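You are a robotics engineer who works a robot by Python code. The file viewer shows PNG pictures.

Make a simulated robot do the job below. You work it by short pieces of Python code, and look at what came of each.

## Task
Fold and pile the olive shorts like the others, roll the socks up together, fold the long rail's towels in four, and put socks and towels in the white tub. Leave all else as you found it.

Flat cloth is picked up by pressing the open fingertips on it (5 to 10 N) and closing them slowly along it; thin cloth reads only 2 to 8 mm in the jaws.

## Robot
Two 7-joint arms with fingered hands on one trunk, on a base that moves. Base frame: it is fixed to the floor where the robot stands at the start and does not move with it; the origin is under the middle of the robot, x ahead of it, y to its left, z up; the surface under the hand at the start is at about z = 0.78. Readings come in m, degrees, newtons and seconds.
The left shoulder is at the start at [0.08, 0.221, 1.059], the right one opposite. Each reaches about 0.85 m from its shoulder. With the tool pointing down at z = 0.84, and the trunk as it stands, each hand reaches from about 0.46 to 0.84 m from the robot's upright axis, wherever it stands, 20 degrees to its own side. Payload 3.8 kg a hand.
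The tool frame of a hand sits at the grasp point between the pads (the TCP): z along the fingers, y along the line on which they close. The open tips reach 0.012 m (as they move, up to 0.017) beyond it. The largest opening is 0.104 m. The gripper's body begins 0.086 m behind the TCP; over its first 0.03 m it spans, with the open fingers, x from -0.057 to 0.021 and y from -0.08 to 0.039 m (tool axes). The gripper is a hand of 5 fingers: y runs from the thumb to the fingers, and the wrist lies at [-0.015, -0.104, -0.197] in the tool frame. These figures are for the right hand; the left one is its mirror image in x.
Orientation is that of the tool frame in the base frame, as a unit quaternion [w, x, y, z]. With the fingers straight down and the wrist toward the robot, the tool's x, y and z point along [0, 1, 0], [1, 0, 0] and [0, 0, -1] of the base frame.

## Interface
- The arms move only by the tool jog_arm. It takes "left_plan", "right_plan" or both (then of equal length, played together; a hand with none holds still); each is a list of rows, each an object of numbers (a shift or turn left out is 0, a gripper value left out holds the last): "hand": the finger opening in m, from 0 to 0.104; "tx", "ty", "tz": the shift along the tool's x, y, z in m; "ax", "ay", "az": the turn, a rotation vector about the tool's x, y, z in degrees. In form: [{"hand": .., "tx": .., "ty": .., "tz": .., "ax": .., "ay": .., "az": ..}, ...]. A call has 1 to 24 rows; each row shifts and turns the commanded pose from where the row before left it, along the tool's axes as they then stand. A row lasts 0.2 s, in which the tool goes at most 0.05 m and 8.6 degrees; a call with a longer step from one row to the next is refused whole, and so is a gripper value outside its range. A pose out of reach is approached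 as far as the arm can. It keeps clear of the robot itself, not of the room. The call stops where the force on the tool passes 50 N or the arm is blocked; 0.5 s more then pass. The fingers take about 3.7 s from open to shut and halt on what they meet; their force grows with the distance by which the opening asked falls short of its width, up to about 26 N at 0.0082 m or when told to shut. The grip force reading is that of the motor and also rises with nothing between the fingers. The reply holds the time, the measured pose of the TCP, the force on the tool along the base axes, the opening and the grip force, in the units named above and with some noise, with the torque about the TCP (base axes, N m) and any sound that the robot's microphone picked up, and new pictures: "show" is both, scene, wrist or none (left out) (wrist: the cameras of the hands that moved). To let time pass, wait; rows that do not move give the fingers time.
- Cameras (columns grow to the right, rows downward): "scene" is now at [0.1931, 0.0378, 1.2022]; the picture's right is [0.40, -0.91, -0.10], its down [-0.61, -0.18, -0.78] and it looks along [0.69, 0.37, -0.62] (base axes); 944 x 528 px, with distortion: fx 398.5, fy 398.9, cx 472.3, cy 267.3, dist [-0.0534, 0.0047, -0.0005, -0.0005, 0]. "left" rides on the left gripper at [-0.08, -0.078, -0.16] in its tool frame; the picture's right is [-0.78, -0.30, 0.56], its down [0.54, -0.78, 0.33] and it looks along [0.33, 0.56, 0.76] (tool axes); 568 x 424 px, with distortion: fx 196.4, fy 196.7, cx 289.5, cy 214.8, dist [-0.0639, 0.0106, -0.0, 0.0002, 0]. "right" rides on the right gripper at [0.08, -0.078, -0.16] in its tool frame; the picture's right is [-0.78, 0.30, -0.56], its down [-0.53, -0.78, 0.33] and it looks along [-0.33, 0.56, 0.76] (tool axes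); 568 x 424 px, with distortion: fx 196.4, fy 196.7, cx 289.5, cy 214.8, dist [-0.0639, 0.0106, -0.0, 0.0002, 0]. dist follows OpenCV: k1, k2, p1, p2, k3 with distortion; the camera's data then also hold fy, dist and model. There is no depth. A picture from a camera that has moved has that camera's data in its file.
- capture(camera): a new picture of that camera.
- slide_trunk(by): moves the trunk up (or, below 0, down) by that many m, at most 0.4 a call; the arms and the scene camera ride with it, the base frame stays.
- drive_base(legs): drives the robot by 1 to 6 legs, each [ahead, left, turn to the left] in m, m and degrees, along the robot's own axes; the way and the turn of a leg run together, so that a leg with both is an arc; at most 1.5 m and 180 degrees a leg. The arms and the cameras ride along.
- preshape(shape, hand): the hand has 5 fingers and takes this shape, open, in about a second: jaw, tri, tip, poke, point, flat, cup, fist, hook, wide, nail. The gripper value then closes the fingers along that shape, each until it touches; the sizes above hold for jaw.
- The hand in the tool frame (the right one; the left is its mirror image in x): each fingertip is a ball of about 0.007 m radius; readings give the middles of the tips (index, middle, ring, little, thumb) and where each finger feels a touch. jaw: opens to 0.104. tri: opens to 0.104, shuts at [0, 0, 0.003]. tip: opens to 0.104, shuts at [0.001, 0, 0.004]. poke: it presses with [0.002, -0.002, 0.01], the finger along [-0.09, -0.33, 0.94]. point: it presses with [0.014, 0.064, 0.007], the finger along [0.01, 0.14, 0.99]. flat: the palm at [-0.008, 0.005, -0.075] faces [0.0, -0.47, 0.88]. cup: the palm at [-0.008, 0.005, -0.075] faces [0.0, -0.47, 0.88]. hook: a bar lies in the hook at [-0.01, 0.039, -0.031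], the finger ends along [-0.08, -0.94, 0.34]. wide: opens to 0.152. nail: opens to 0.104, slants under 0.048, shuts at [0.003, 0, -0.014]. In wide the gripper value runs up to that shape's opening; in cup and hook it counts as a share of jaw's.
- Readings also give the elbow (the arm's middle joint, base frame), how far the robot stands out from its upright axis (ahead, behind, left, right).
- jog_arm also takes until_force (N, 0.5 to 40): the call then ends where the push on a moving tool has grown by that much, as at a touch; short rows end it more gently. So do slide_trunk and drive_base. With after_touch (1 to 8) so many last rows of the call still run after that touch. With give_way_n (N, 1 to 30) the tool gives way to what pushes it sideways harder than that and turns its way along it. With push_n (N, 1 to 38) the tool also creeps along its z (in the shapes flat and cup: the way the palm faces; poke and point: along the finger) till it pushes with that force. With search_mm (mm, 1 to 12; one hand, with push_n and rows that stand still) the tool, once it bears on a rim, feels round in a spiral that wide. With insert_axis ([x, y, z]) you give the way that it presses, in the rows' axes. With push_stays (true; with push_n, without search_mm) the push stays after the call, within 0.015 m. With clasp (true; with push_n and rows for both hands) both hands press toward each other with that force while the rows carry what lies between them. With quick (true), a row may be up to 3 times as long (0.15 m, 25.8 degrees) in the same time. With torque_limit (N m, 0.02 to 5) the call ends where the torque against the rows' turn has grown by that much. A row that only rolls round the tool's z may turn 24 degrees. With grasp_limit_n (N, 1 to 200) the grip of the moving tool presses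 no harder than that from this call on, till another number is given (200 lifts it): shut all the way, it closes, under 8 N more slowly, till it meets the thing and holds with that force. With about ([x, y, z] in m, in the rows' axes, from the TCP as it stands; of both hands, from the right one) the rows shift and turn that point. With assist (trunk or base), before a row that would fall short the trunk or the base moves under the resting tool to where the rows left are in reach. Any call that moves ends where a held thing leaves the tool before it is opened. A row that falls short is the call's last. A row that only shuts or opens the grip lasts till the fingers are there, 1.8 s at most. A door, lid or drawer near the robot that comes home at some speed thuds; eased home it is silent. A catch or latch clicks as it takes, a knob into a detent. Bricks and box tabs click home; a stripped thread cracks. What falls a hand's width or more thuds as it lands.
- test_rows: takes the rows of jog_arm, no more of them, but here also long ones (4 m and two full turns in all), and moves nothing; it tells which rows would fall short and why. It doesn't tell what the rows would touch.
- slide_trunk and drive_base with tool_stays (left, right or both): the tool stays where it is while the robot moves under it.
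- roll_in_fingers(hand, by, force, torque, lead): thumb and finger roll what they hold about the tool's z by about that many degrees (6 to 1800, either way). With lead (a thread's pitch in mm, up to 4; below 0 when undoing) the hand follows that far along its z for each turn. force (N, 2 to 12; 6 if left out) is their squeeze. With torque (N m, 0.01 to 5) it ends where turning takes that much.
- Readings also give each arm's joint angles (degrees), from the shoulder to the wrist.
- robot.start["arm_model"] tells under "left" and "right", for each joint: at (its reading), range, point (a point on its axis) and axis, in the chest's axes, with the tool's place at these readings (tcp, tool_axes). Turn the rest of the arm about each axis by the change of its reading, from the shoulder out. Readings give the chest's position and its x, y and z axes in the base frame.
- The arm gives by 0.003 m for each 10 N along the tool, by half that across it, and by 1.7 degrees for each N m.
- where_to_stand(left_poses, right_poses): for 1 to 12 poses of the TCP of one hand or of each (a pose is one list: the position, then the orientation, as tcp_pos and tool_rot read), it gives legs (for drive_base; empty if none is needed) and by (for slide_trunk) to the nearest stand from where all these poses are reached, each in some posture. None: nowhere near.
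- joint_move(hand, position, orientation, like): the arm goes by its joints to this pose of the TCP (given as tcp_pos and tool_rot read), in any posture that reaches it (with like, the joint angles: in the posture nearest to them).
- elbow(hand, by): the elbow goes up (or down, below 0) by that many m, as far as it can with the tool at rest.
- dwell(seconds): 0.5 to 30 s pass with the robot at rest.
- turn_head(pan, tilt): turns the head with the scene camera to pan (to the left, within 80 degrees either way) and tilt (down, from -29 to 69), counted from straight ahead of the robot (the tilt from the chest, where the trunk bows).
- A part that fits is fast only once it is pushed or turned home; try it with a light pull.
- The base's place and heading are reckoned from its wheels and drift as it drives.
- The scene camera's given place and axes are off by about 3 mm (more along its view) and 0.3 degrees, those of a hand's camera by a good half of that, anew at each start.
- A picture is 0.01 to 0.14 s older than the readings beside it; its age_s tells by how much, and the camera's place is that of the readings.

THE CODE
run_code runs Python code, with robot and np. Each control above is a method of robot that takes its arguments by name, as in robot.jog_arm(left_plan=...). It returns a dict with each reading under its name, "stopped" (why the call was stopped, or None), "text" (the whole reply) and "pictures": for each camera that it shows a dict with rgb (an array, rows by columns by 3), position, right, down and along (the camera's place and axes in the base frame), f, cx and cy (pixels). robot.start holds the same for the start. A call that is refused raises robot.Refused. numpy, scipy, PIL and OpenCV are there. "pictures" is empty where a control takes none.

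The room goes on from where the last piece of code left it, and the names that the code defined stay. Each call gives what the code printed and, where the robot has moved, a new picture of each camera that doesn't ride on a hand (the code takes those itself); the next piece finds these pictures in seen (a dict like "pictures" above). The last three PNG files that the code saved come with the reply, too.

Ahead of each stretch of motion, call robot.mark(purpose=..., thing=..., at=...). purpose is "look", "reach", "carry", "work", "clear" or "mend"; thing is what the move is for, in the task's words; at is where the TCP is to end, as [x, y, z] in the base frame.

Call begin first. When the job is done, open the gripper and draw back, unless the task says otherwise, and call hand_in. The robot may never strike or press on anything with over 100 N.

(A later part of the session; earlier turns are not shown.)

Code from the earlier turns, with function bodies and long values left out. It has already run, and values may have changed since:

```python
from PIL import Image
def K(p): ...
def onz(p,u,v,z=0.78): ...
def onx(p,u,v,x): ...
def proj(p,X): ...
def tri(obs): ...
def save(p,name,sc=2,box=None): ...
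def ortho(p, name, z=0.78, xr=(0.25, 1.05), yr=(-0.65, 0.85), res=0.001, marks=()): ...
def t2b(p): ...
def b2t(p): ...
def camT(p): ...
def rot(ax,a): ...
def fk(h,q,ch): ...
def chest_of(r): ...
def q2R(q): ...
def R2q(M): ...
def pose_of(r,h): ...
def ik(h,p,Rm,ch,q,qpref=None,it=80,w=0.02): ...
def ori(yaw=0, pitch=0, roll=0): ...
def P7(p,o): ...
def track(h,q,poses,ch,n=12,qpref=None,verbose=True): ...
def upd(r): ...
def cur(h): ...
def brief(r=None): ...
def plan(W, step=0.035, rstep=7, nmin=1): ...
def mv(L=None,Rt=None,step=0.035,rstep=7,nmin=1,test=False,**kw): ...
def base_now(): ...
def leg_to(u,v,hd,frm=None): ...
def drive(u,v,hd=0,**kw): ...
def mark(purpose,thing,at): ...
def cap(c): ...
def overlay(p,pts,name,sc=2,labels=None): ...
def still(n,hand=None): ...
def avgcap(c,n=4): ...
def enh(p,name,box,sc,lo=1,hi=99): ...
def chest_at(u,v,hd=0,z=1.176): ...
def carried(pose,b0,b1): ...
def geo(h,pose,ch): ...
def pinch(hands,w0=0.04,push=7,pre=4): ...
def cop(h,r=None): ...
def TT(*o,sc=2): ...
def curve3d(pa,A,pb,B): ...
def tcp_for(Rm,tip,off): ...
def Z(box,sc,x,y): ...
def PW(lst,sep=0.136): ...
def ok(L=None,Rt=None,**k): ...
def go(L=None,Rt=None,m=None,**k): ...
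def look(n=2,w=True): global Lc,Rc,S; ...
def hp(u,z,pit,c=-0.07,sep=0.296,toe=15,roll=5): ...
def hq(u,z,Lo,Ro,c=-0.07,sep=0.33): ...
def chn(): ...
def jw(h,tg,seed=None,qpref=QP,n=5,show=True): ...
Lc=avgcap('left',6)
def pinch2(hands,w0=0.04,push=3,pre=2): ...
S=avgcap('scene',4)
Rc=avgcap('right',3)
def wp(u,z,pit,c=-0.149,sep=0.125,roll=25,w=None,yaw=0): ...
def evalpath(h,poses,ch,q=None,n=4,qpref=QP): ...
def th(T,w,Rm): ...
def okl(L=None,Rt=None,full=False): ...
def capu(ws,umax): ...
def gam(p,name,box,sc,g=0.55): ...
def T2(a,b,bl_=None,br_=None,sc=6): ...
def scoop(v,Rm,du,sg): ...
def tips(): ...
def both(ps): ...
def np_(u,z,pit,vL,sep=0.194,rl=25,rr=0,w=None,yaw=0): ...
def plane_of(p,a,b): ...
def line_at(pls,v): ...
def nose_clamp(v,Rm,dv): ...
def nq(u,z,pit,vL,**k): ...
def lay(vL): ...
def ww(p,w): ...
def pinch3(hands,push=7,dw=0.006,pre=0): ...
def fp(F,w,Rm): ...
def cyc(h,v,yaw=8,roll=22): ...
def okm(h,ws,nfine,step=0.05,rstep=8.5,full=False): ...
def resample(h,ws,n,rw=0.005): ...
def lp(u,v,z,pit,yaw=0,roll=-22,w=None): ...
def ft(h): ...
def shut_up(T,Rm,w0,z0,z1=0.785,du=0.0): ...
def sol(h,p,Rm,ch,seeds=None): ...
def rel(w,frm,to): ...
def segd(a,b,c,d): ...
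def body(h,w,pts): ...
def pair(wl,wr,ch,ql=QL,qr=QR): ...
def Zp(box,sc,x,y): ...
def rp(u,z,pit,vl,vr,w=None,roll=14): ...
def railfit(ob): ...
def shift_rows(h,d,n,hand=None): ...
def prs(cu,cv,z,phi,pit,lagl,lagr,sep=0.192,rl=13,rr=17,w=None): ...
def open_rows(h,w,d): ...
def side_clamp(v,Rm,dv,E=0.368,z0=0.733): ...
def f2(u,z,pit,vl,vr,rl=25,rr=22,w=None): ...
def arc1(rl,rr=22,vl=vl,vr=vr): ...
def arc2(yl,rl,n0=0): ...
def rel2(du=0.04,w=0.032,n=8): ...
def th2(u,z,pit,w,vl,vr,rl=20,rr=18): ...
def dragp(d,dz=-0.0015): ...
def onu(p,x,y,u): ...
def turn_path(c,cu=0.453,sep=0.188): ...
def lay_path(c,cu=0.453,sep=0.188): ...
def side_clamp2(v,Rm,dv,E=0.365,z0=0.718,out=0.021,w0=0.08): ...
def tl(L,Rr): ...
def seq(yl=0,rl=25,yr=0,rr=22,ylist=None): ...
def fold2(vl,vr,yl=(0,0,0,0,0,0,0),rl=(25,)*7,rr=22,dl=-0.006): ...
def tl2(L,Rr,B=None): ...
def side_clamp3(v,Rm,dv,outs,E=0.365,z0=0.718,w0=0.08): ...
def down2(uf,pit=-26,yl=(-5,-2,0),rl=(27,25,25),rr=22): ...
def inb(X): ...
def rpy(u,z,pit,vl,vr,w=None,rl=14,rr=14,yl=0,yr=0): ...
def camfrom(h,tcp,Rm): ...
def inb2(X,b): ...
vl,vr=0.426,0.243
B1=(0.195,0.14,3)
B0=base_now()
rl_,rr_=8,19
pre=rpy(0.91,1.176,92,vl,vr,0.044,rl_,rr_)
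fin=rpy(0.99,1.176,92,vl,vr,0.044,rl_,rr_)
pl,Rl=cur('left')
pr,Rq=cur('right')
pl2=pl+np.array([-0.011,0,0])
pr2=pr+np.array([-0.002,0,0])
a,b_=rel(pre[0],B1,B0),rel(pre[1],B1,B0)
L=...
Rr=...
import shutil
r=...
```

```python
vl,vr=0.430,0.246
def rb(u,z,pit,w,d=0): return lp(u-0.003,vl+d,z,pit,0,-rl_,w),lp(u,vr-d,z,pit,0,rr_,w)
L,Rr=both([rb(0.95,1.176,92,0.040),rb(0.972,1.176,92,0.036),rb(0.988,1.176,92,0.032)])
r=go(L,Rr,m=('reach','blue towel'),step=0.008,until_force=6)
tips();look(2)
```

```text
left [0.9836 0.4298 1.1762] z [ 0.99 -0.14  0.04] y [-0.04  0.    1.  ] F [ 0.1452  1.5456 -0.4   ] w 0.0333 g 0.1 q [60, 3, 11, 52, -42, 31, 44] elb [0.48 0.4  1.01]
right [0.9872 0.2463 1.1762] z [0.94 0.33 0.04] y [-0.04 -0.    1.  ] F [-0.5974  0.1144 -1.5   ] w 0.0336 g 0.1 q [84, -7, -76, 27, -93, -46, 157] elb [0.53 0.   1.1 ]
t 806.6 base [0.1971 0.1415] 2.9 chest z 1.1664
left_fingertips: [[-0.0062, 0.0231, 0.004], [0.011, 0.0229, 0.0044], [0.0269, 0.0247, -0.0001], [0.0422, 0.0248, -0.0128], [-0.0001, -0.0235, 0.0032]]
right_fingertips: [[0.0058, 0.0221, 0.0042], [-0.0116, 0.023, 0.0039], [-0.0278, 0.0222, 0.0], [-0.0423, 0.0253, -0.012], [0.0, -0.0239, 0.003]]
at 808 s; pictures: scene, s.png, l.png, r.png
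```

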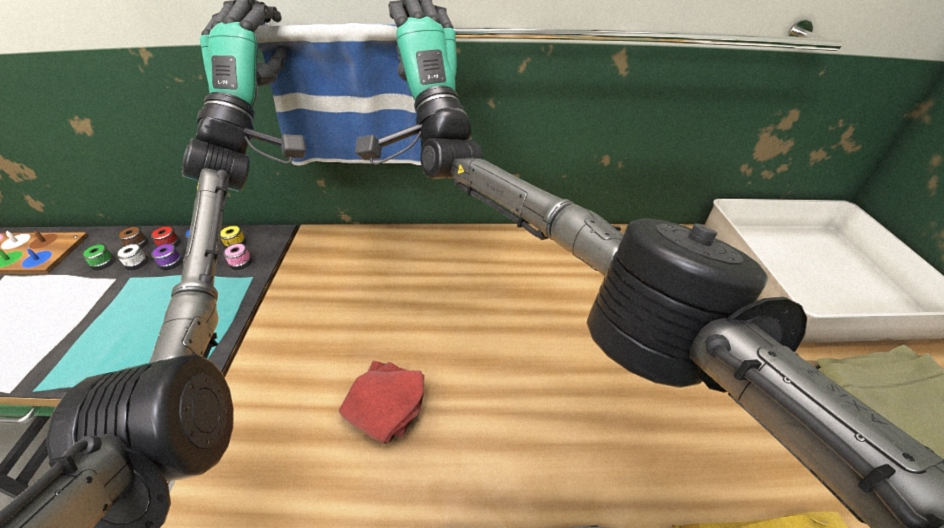

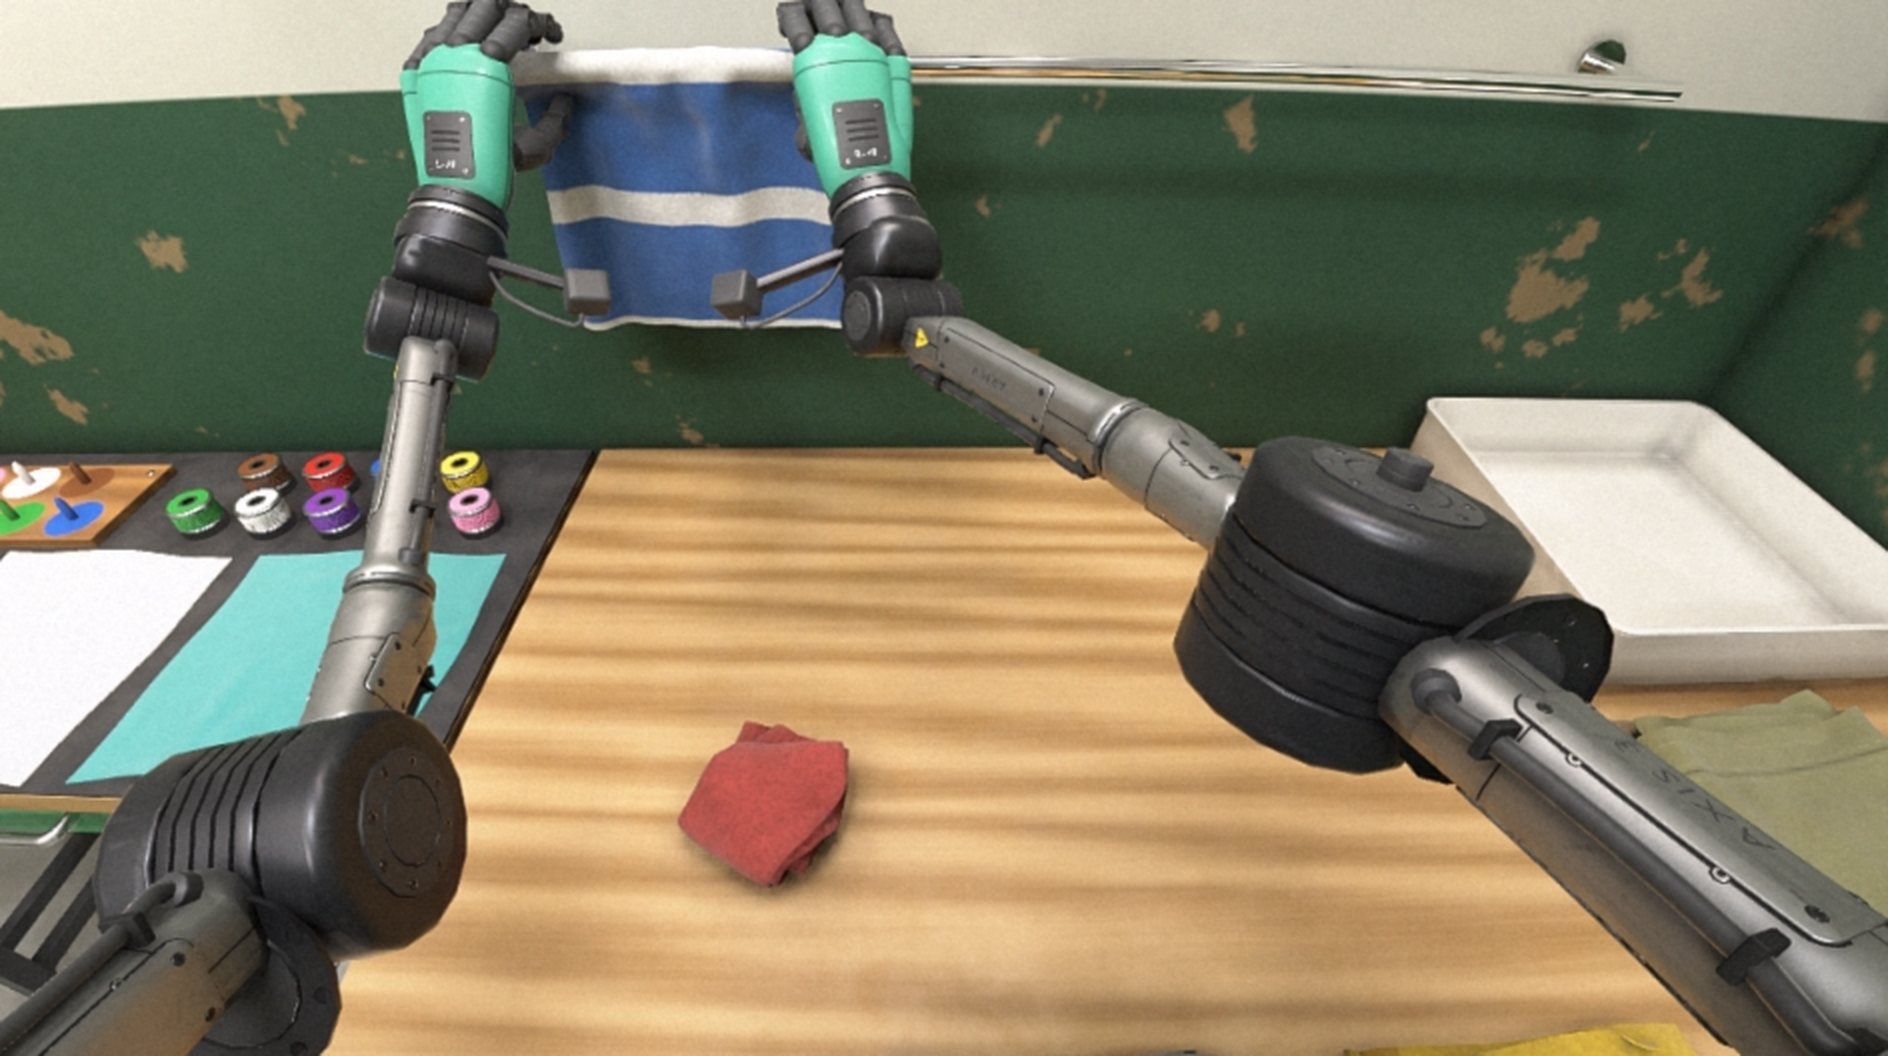

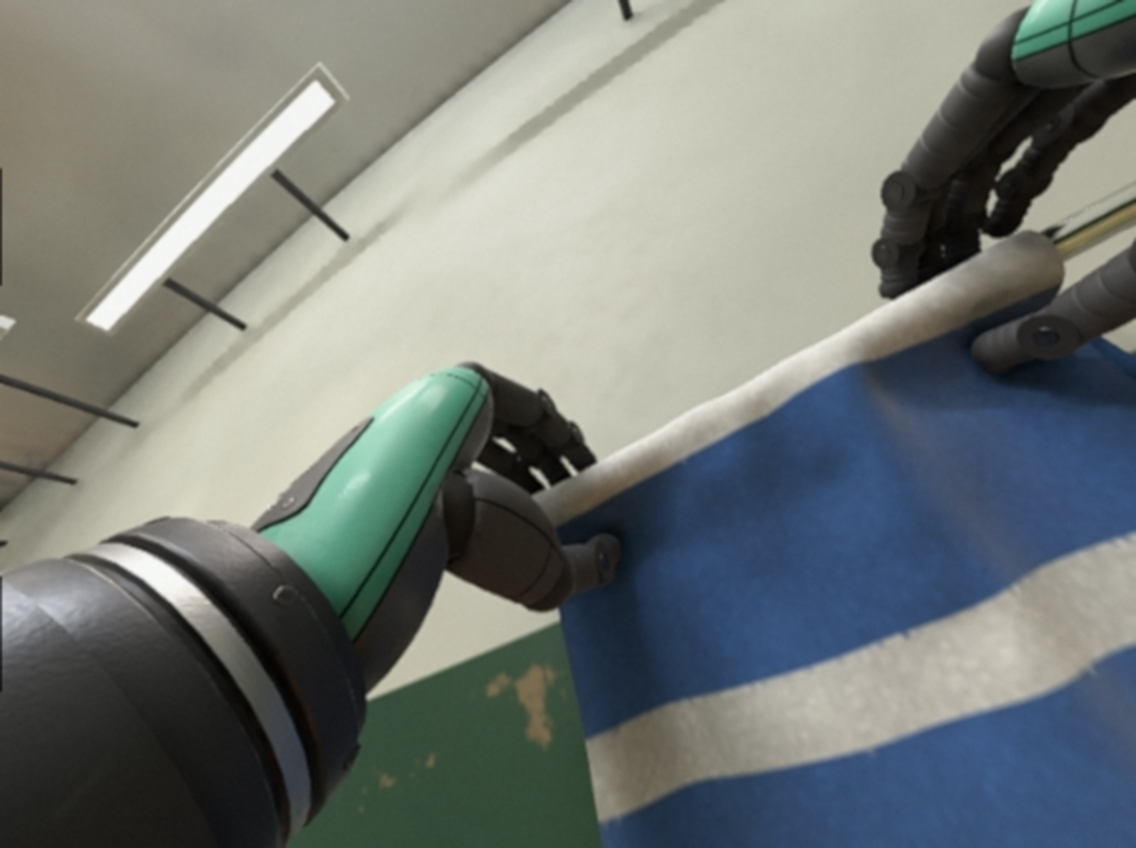

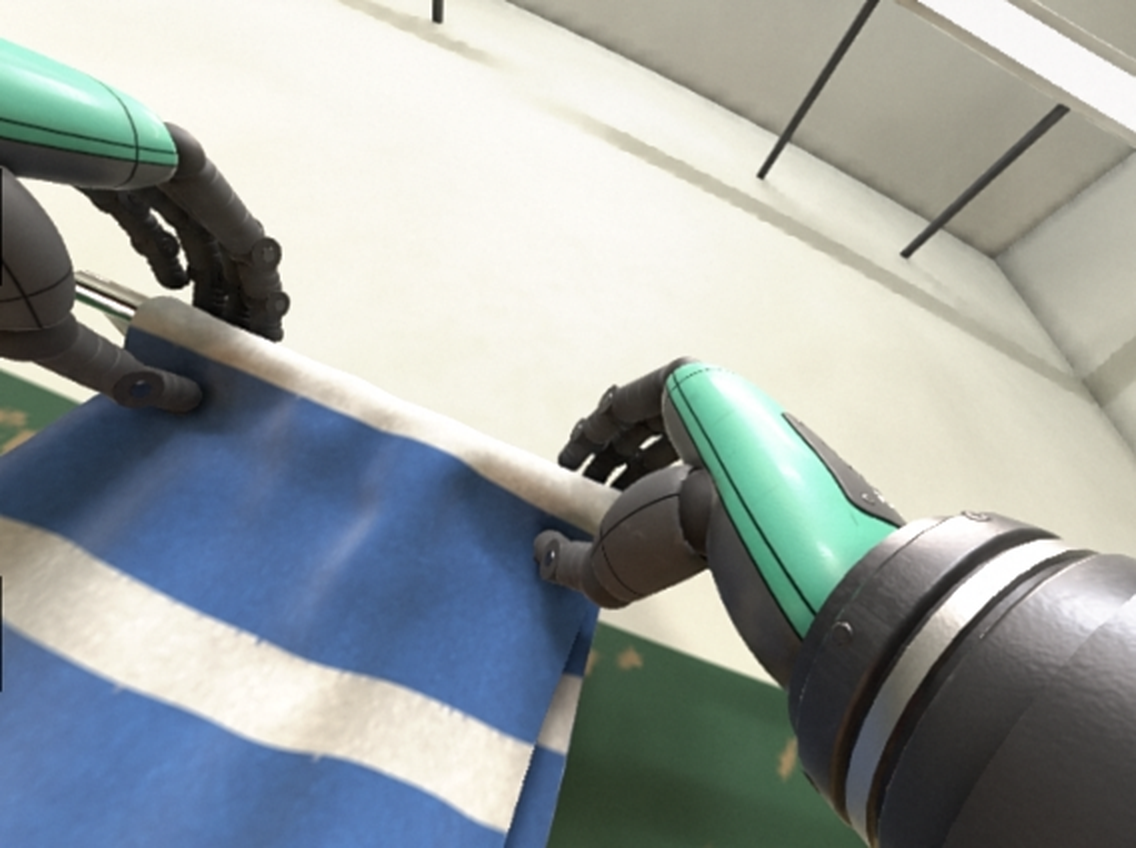

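```python
mark('work','blue towel',(0.954,0.43,1.176))
r=upd(robot.jog_arm(left_plan=still(3,0.0),right_plan=still(3,0.0),grasp_limit_n=8));print(r['stopped']);brief();tips()
r=upd(robot.jog_arm(left_plan=shift_rows('left',(-0.030,0,0),15,0.0),right_plan=shift_rows('right',(-0.030,0,0),15,0.0)));print(r['stopped']);brief();tips()
look(2)
```

```text
None
left [0.9839 0.4297 1.1801] z [ 0.99 -0.14  0.04] y [-0.04 -0.    1.  ] F [1.1731 2.0184 5.2   ] w 0.0045 g 8.4 q [60, 3, 11, 52, -42, 31, 44] elb [0.48 0.4  1.01]
right [0.9873 0.2455 1.178 ] z [0.94 0.33 0.04] y [-0.04  0.    1.  ] F [3.4934 1.3733 1.8   ] w 0.0011 g 8.1 q [84, -6, -76, 27, -93, -46, 157] elb [0.53 0.   1.1 ]
t 810.0 base [0.1971 0.1415] 2.9 chest z 1.1664
  | left_touch: [-, -, -, [0.0429, 0.0067, -0.0114], -]
  | right_touch: [-, -, -, -, [0.0007, -0.0078, -0.0019]]
left_fingertips: [[-0.0059, 0.012, 0.0047], [0.0114, 0.0089, 0.0055], [0.0283, 0.0082, 0.0015], [0.0429, 0.0116, -0.0133], [0.0001, -0.0155, 0.0027]]
left_touch: [-, -, -, [0.0429, 0.0067, -0.0114], -]
right_fingertips: [[0.0058, 0.012, 0.0057], [-0.0114, 0.0053, 0.0062], [-0.0285, 0.0044, 0.0015], [-0.0435, 0.0112, -0.0133], [-0.0005, -0.0132, 0.0032]]
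right_touch: [-, -, -, -, [0.0007, -0.0078, -0.0019]]
None
left [0.9539 0.4293 1.1772] z [ 0.99 -0.14  0.04] y [-0.04  0.    1.  ] F [ 0.3328  1.4762 -0.6   ] w 0.0031 g 7.8 q [52, 4, 8, 66, -42, 25, 50] elb [0.45 0.4  0.98]
right [0.9569 0.2462 1.1775] z [0.94 0.33 0.04] y [-0.04 -0.    1.  ] F [-1.7923  0.3431 -1.1   ] w 0.0 g 3.8 q [82, 4, -80, 49, -79, -49, 142] elb [ 0.53 -0.05  1.09]
t 813.5 base [0.1973 0.1416] 2.9 chest z 1.1664
left_fingertips: [[-0.0057, 0.0051, 0.0042], [0.011, 0.005, 0.0044], [0.0267, 0.0019, -0.0009], [0.0432, 0.0137, -0.0127], [-0.0002, -0.0087, 0.0025]]
right_fingertips: [[0.0068, 0.0074, 0.0035], [-0.0102, 0.0036, 0.0049], [-0.0272, 0.001, 0.0001], [-0.0424, 0.0122, -0.0124], [0.0001, -0.0097, 0.0031]]
at 815 s; pictures: scene, s.png, l.png, r.png
```

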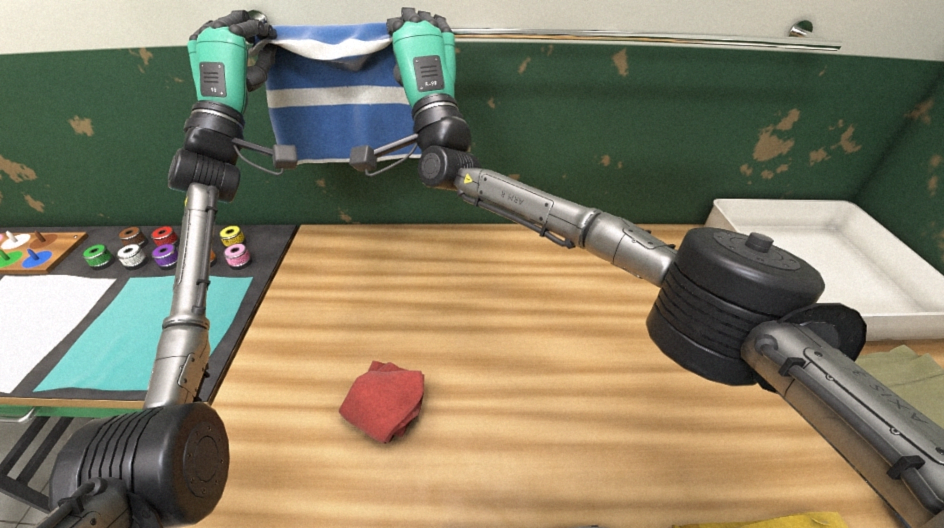

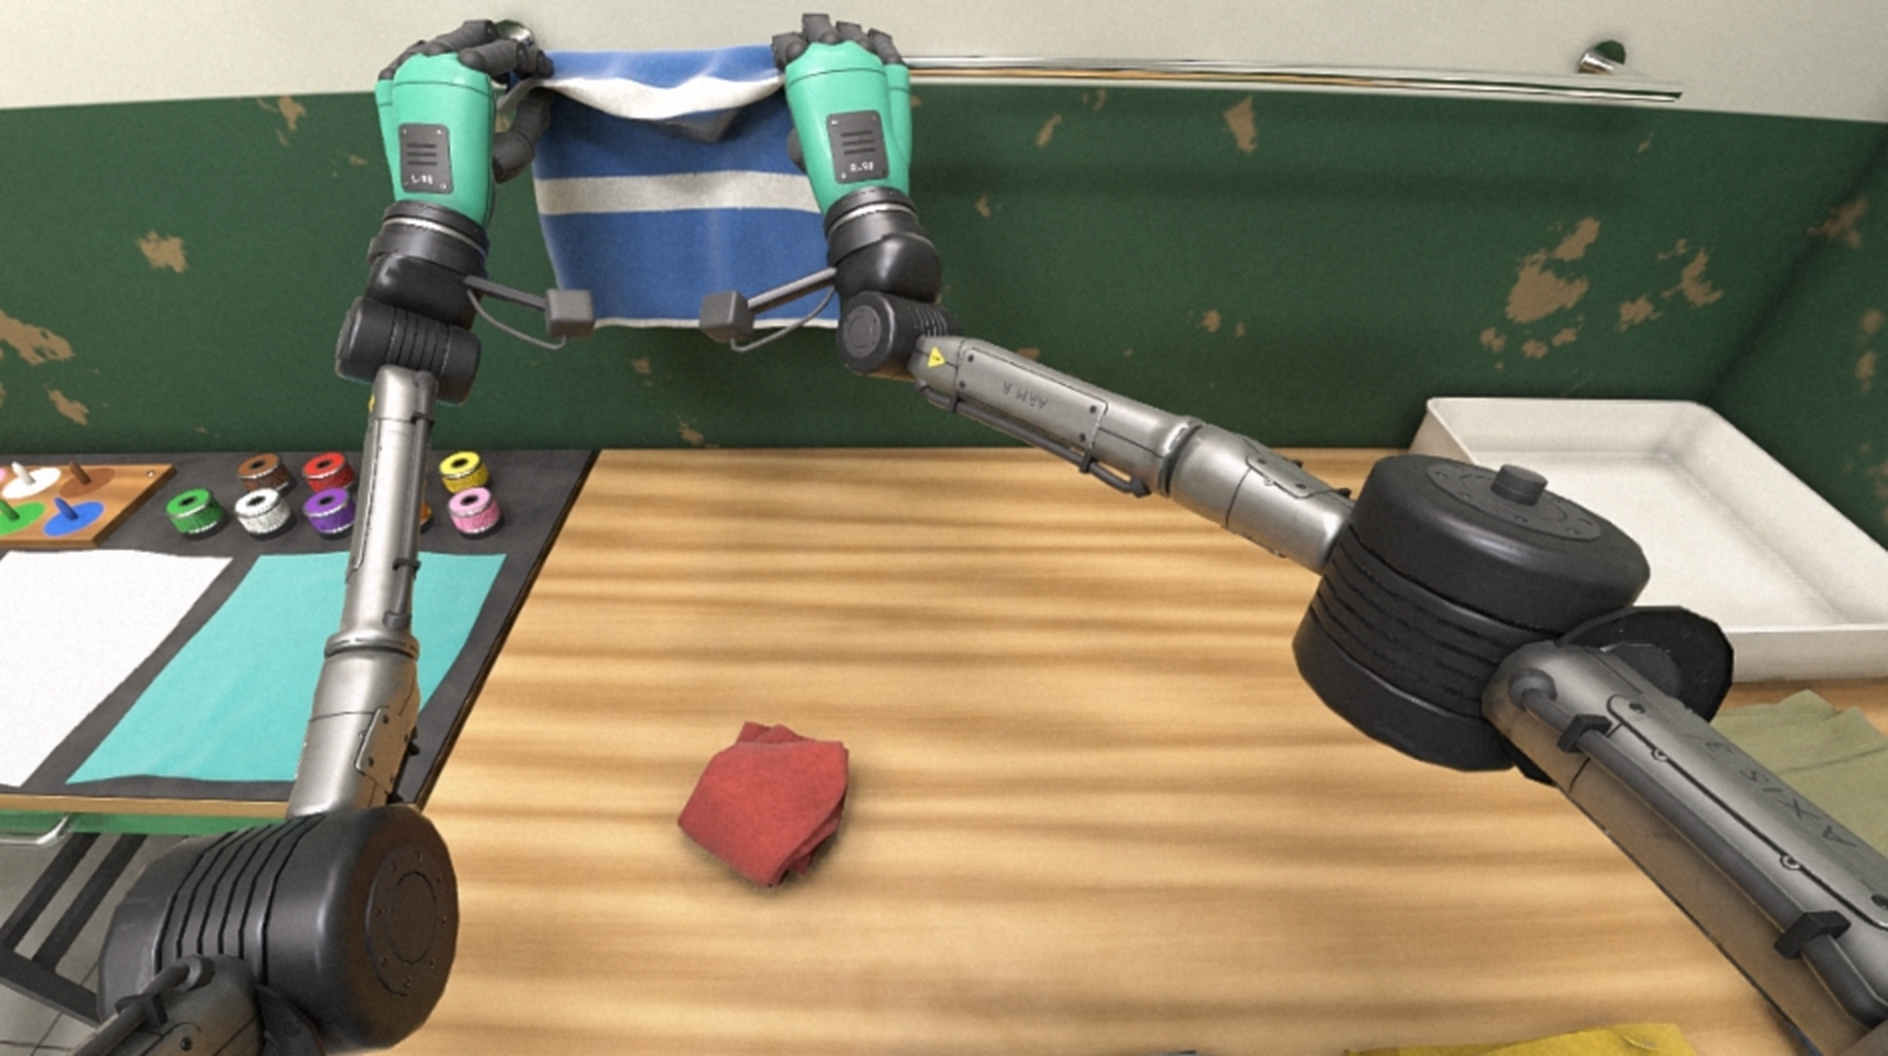

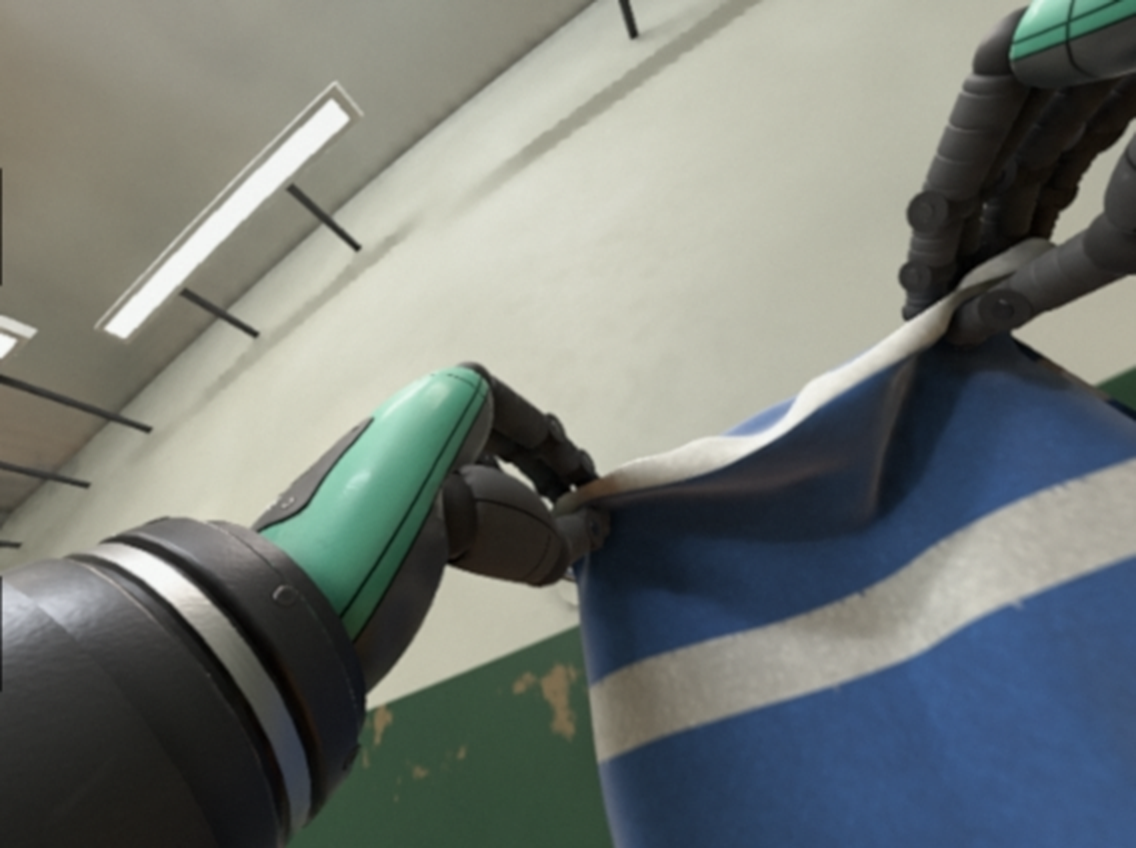

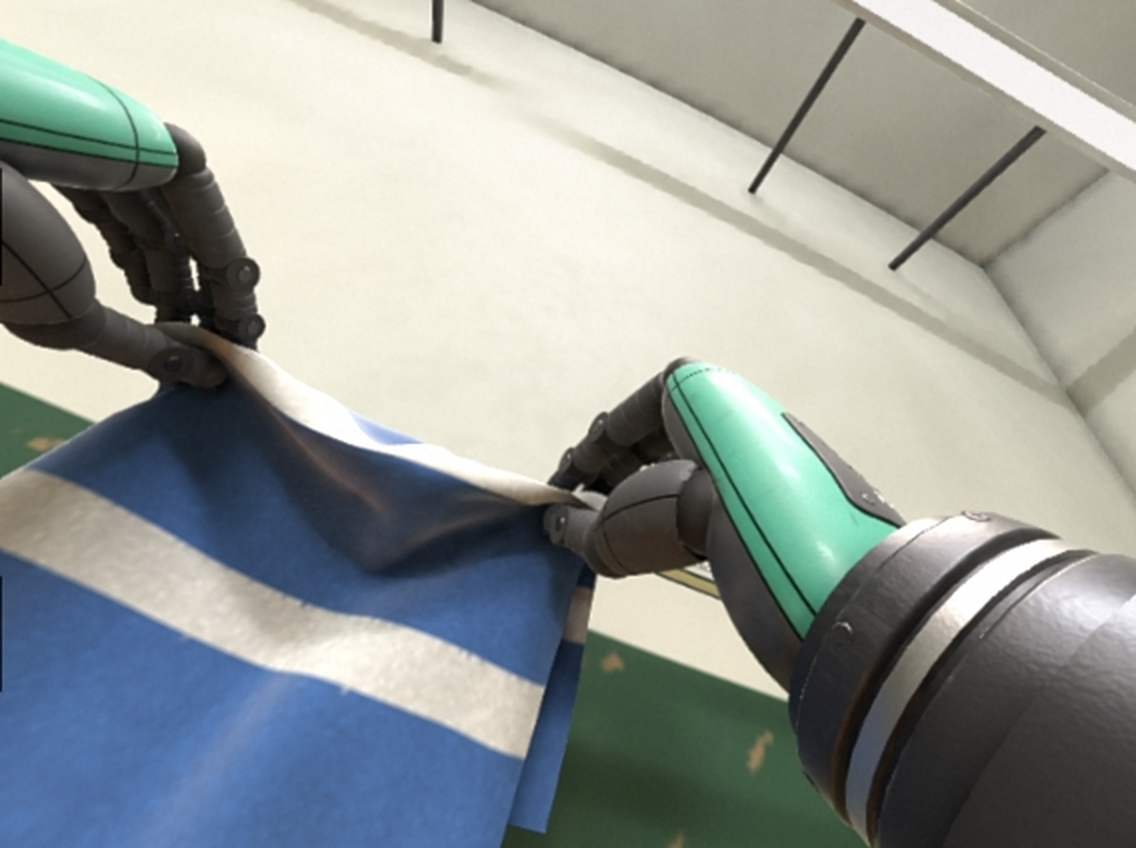

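```python
L,Rr=both([rb(0.957,1.179,91,0,0.002),rb(0.955,1.18,90,0,0.003),rb(0.935,1.195,83,0,0.005),rb(0.90,1.205,74,0,0.006)])
r=go(L,Rr,m=('carry','blue towel'),step=0.01,rstep=3,grasp_limit_n=18)
tips();look(2)
```

```text
left [0.8966 0.4357 1.2043] z [ 0.95 -0.14 -0.27] y [0.27 0.   0.96] F [ 0.   0.  -0.5] w 0.0 g 17.8 q [55, 48, -33, 94, -24, -16, 83] elb [0.39 0.58 1.04]
right [0.8993 0.2409 1.2039] z [ 0.91  0.33 -0.26] y [0.28 0.   0.96] F [-0.4072  2.0698 -1.3   ] w 0.0 g 9.0 q [80, 16, -69, 83, -36, -46, 97] elb [ 0.53 -0.12  1.09]
t 818.5 base [0.1971 0.1415] 2.9 chest z 1.1663
left_fingertips: [[-0.0083, 0.0063, 0.0038], [0.0115, 0.0024, 0.0036], [0.0272, -0.0017, -0.0021], [0.0419, 0.0104, -0.0118], [-0.0014, -0.007, 0.0022]]
right_fingertips: [[0.0072, 0.0058, 0.0037], [-0.0108, 0.0029, 0.0047], [-0.0272, 0.001, 0.0001], [-0.0424, 0.0122, -0.0124], [0.0001, -0.0097, 0.0031]]
at 820 s; pictures: scene, s.png, l.png, r.png
```

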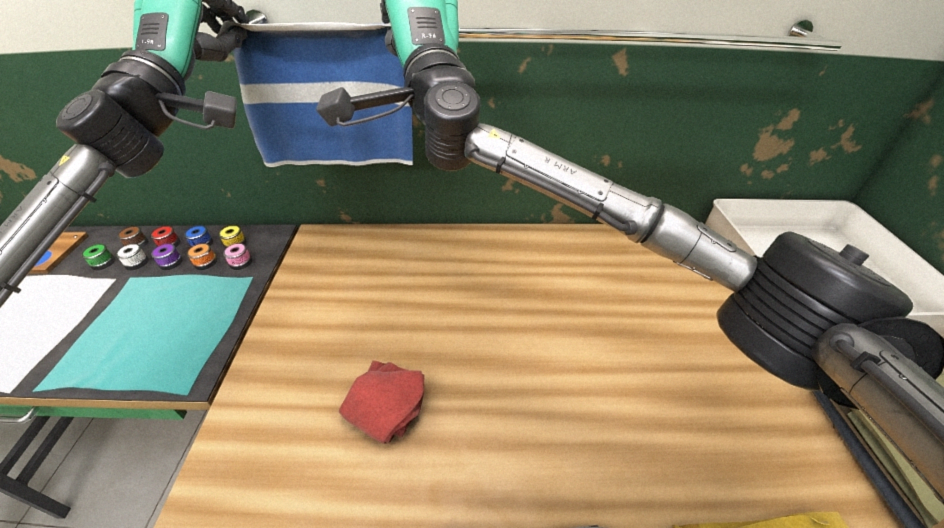

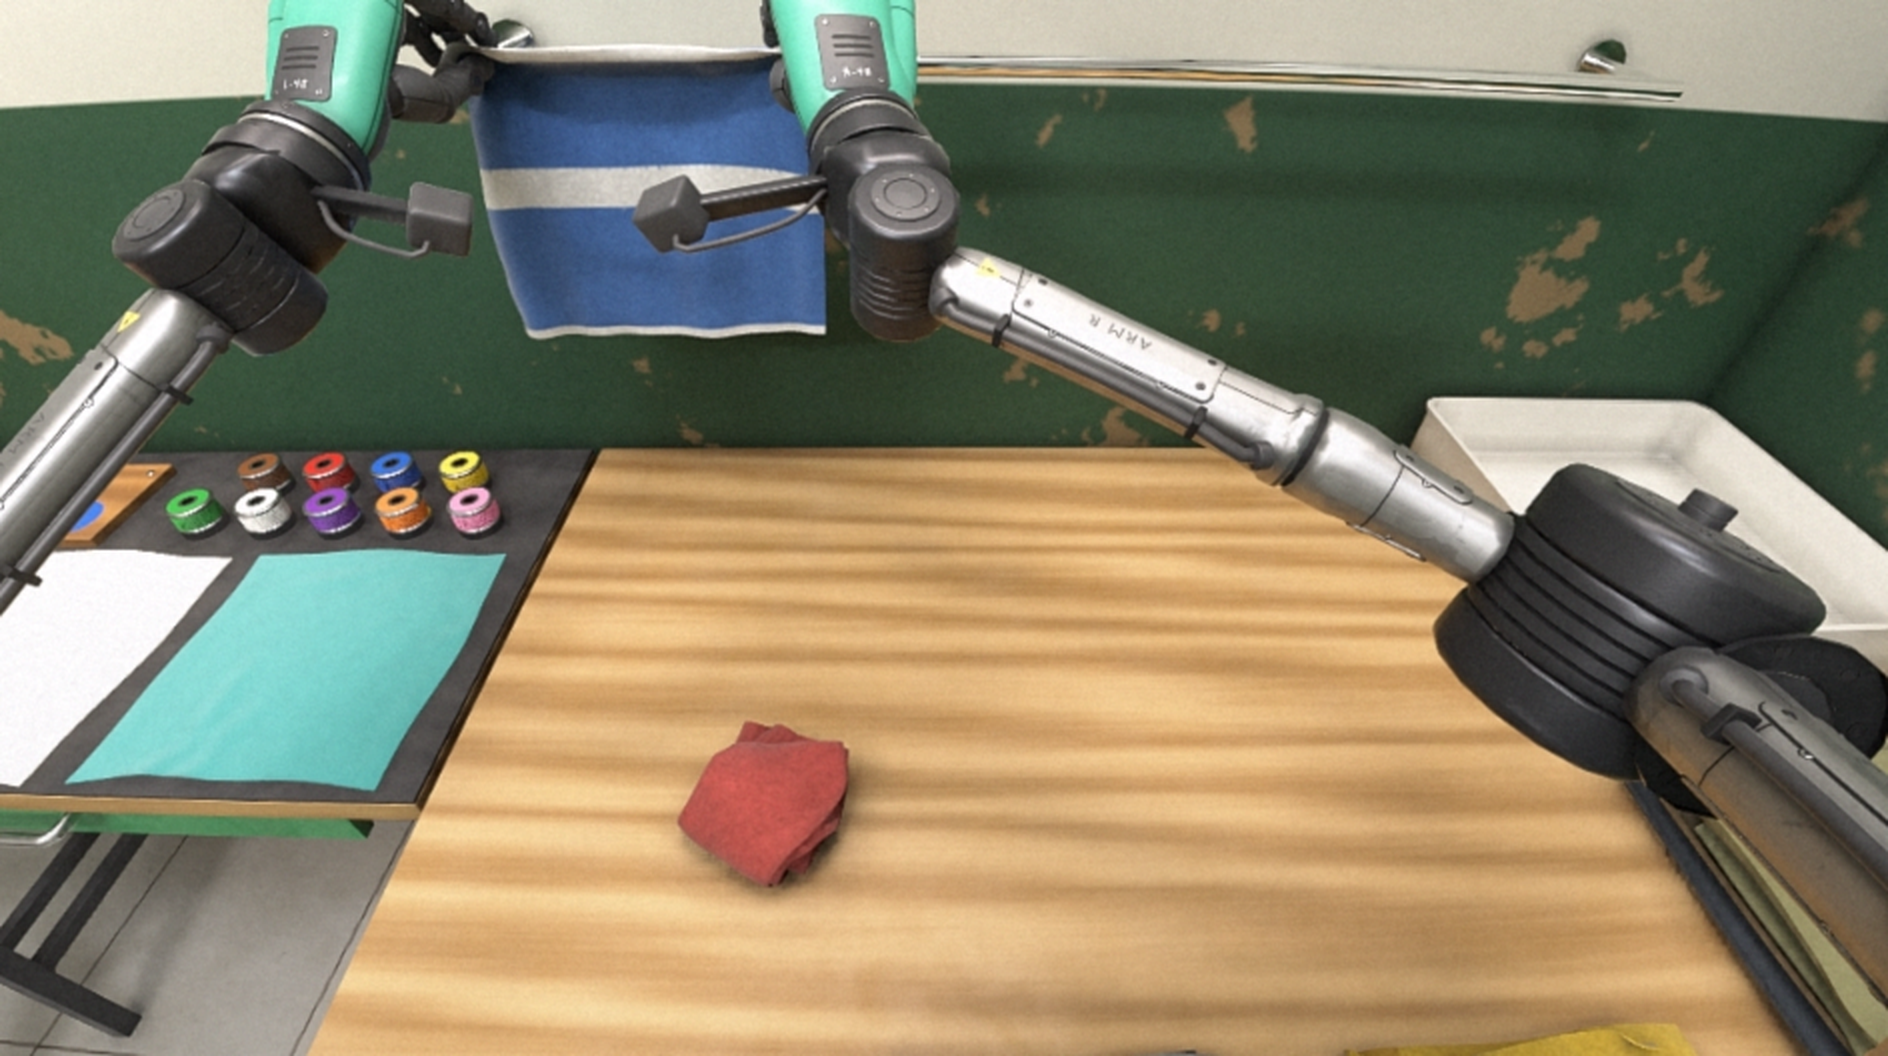

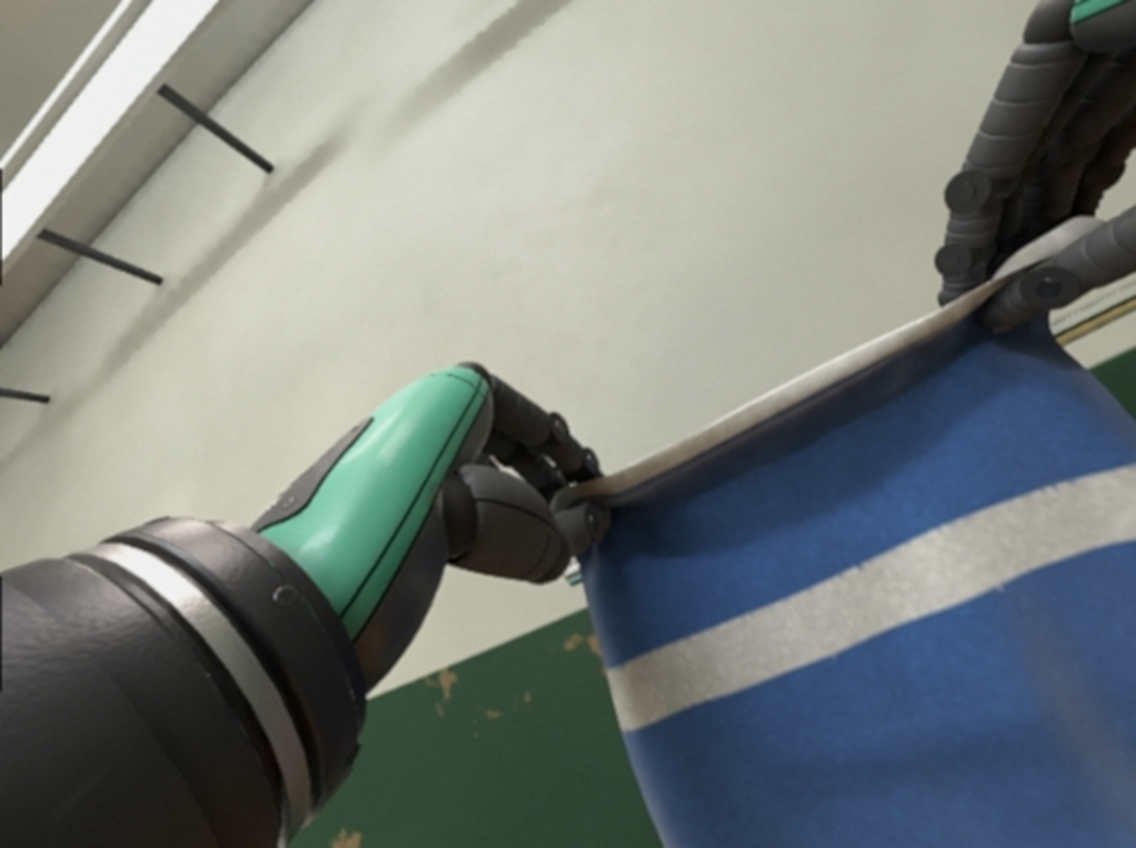

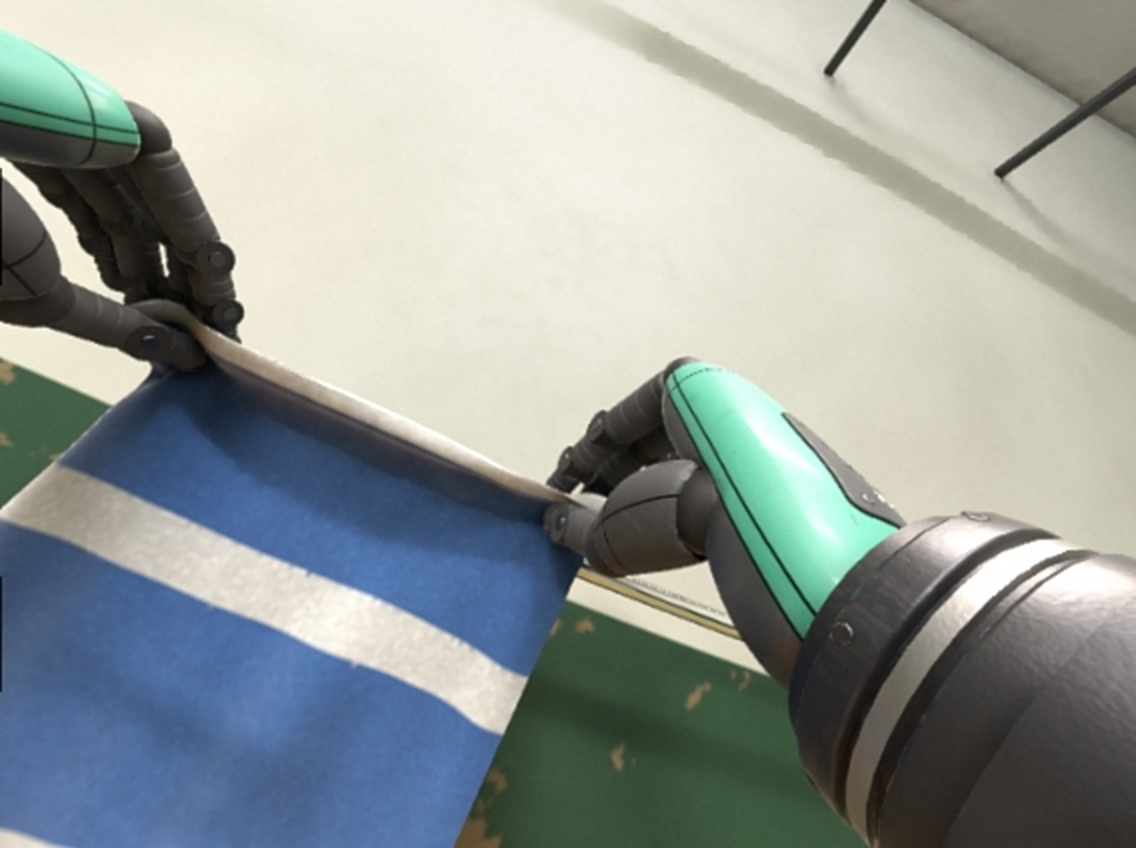

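```python
c=0.365
b=base_now();B2=(-0.10,c+0.17,-15);Bm=(0.02,b[1]+0.01,b[2])
mark('carry','blue towel',(0.65,0.6,1.2))
r=upd(robot.drive_base(legs=[leg_to(*Bm),leg_to(*B2,frm=Bm)]));print(r['stopped']);brief()
look(3)
```

```text
None
left [0.6573 0.5841 1.2044] z [ 0.86 -0.44 -0.28] y [ 0.26 -0.09  0.96] F [ 0.1079 -0.573  -0.8   ] w 0.0 g 18.2 q [56, 48, -33, 94, -24, -16, 83] elb [0.22 0.88 1.04]
right [0.5983 0.3982 1.2042] z [ 0.96  0.02 -0.26] y [ 0.26 -0.09  0.96] F [ 0.2699  2.4591 -1.5   ] w 0.0 g 8.4 q [80, 16, -69, 83, -36, -46, 97] elb [0.14 0.18 1.09]
t 824.7 base [-0.0998  0.5296] -15.6 chest z 1.1663
at 826 s; pictures: scene, s.png, l.png, r.png
```

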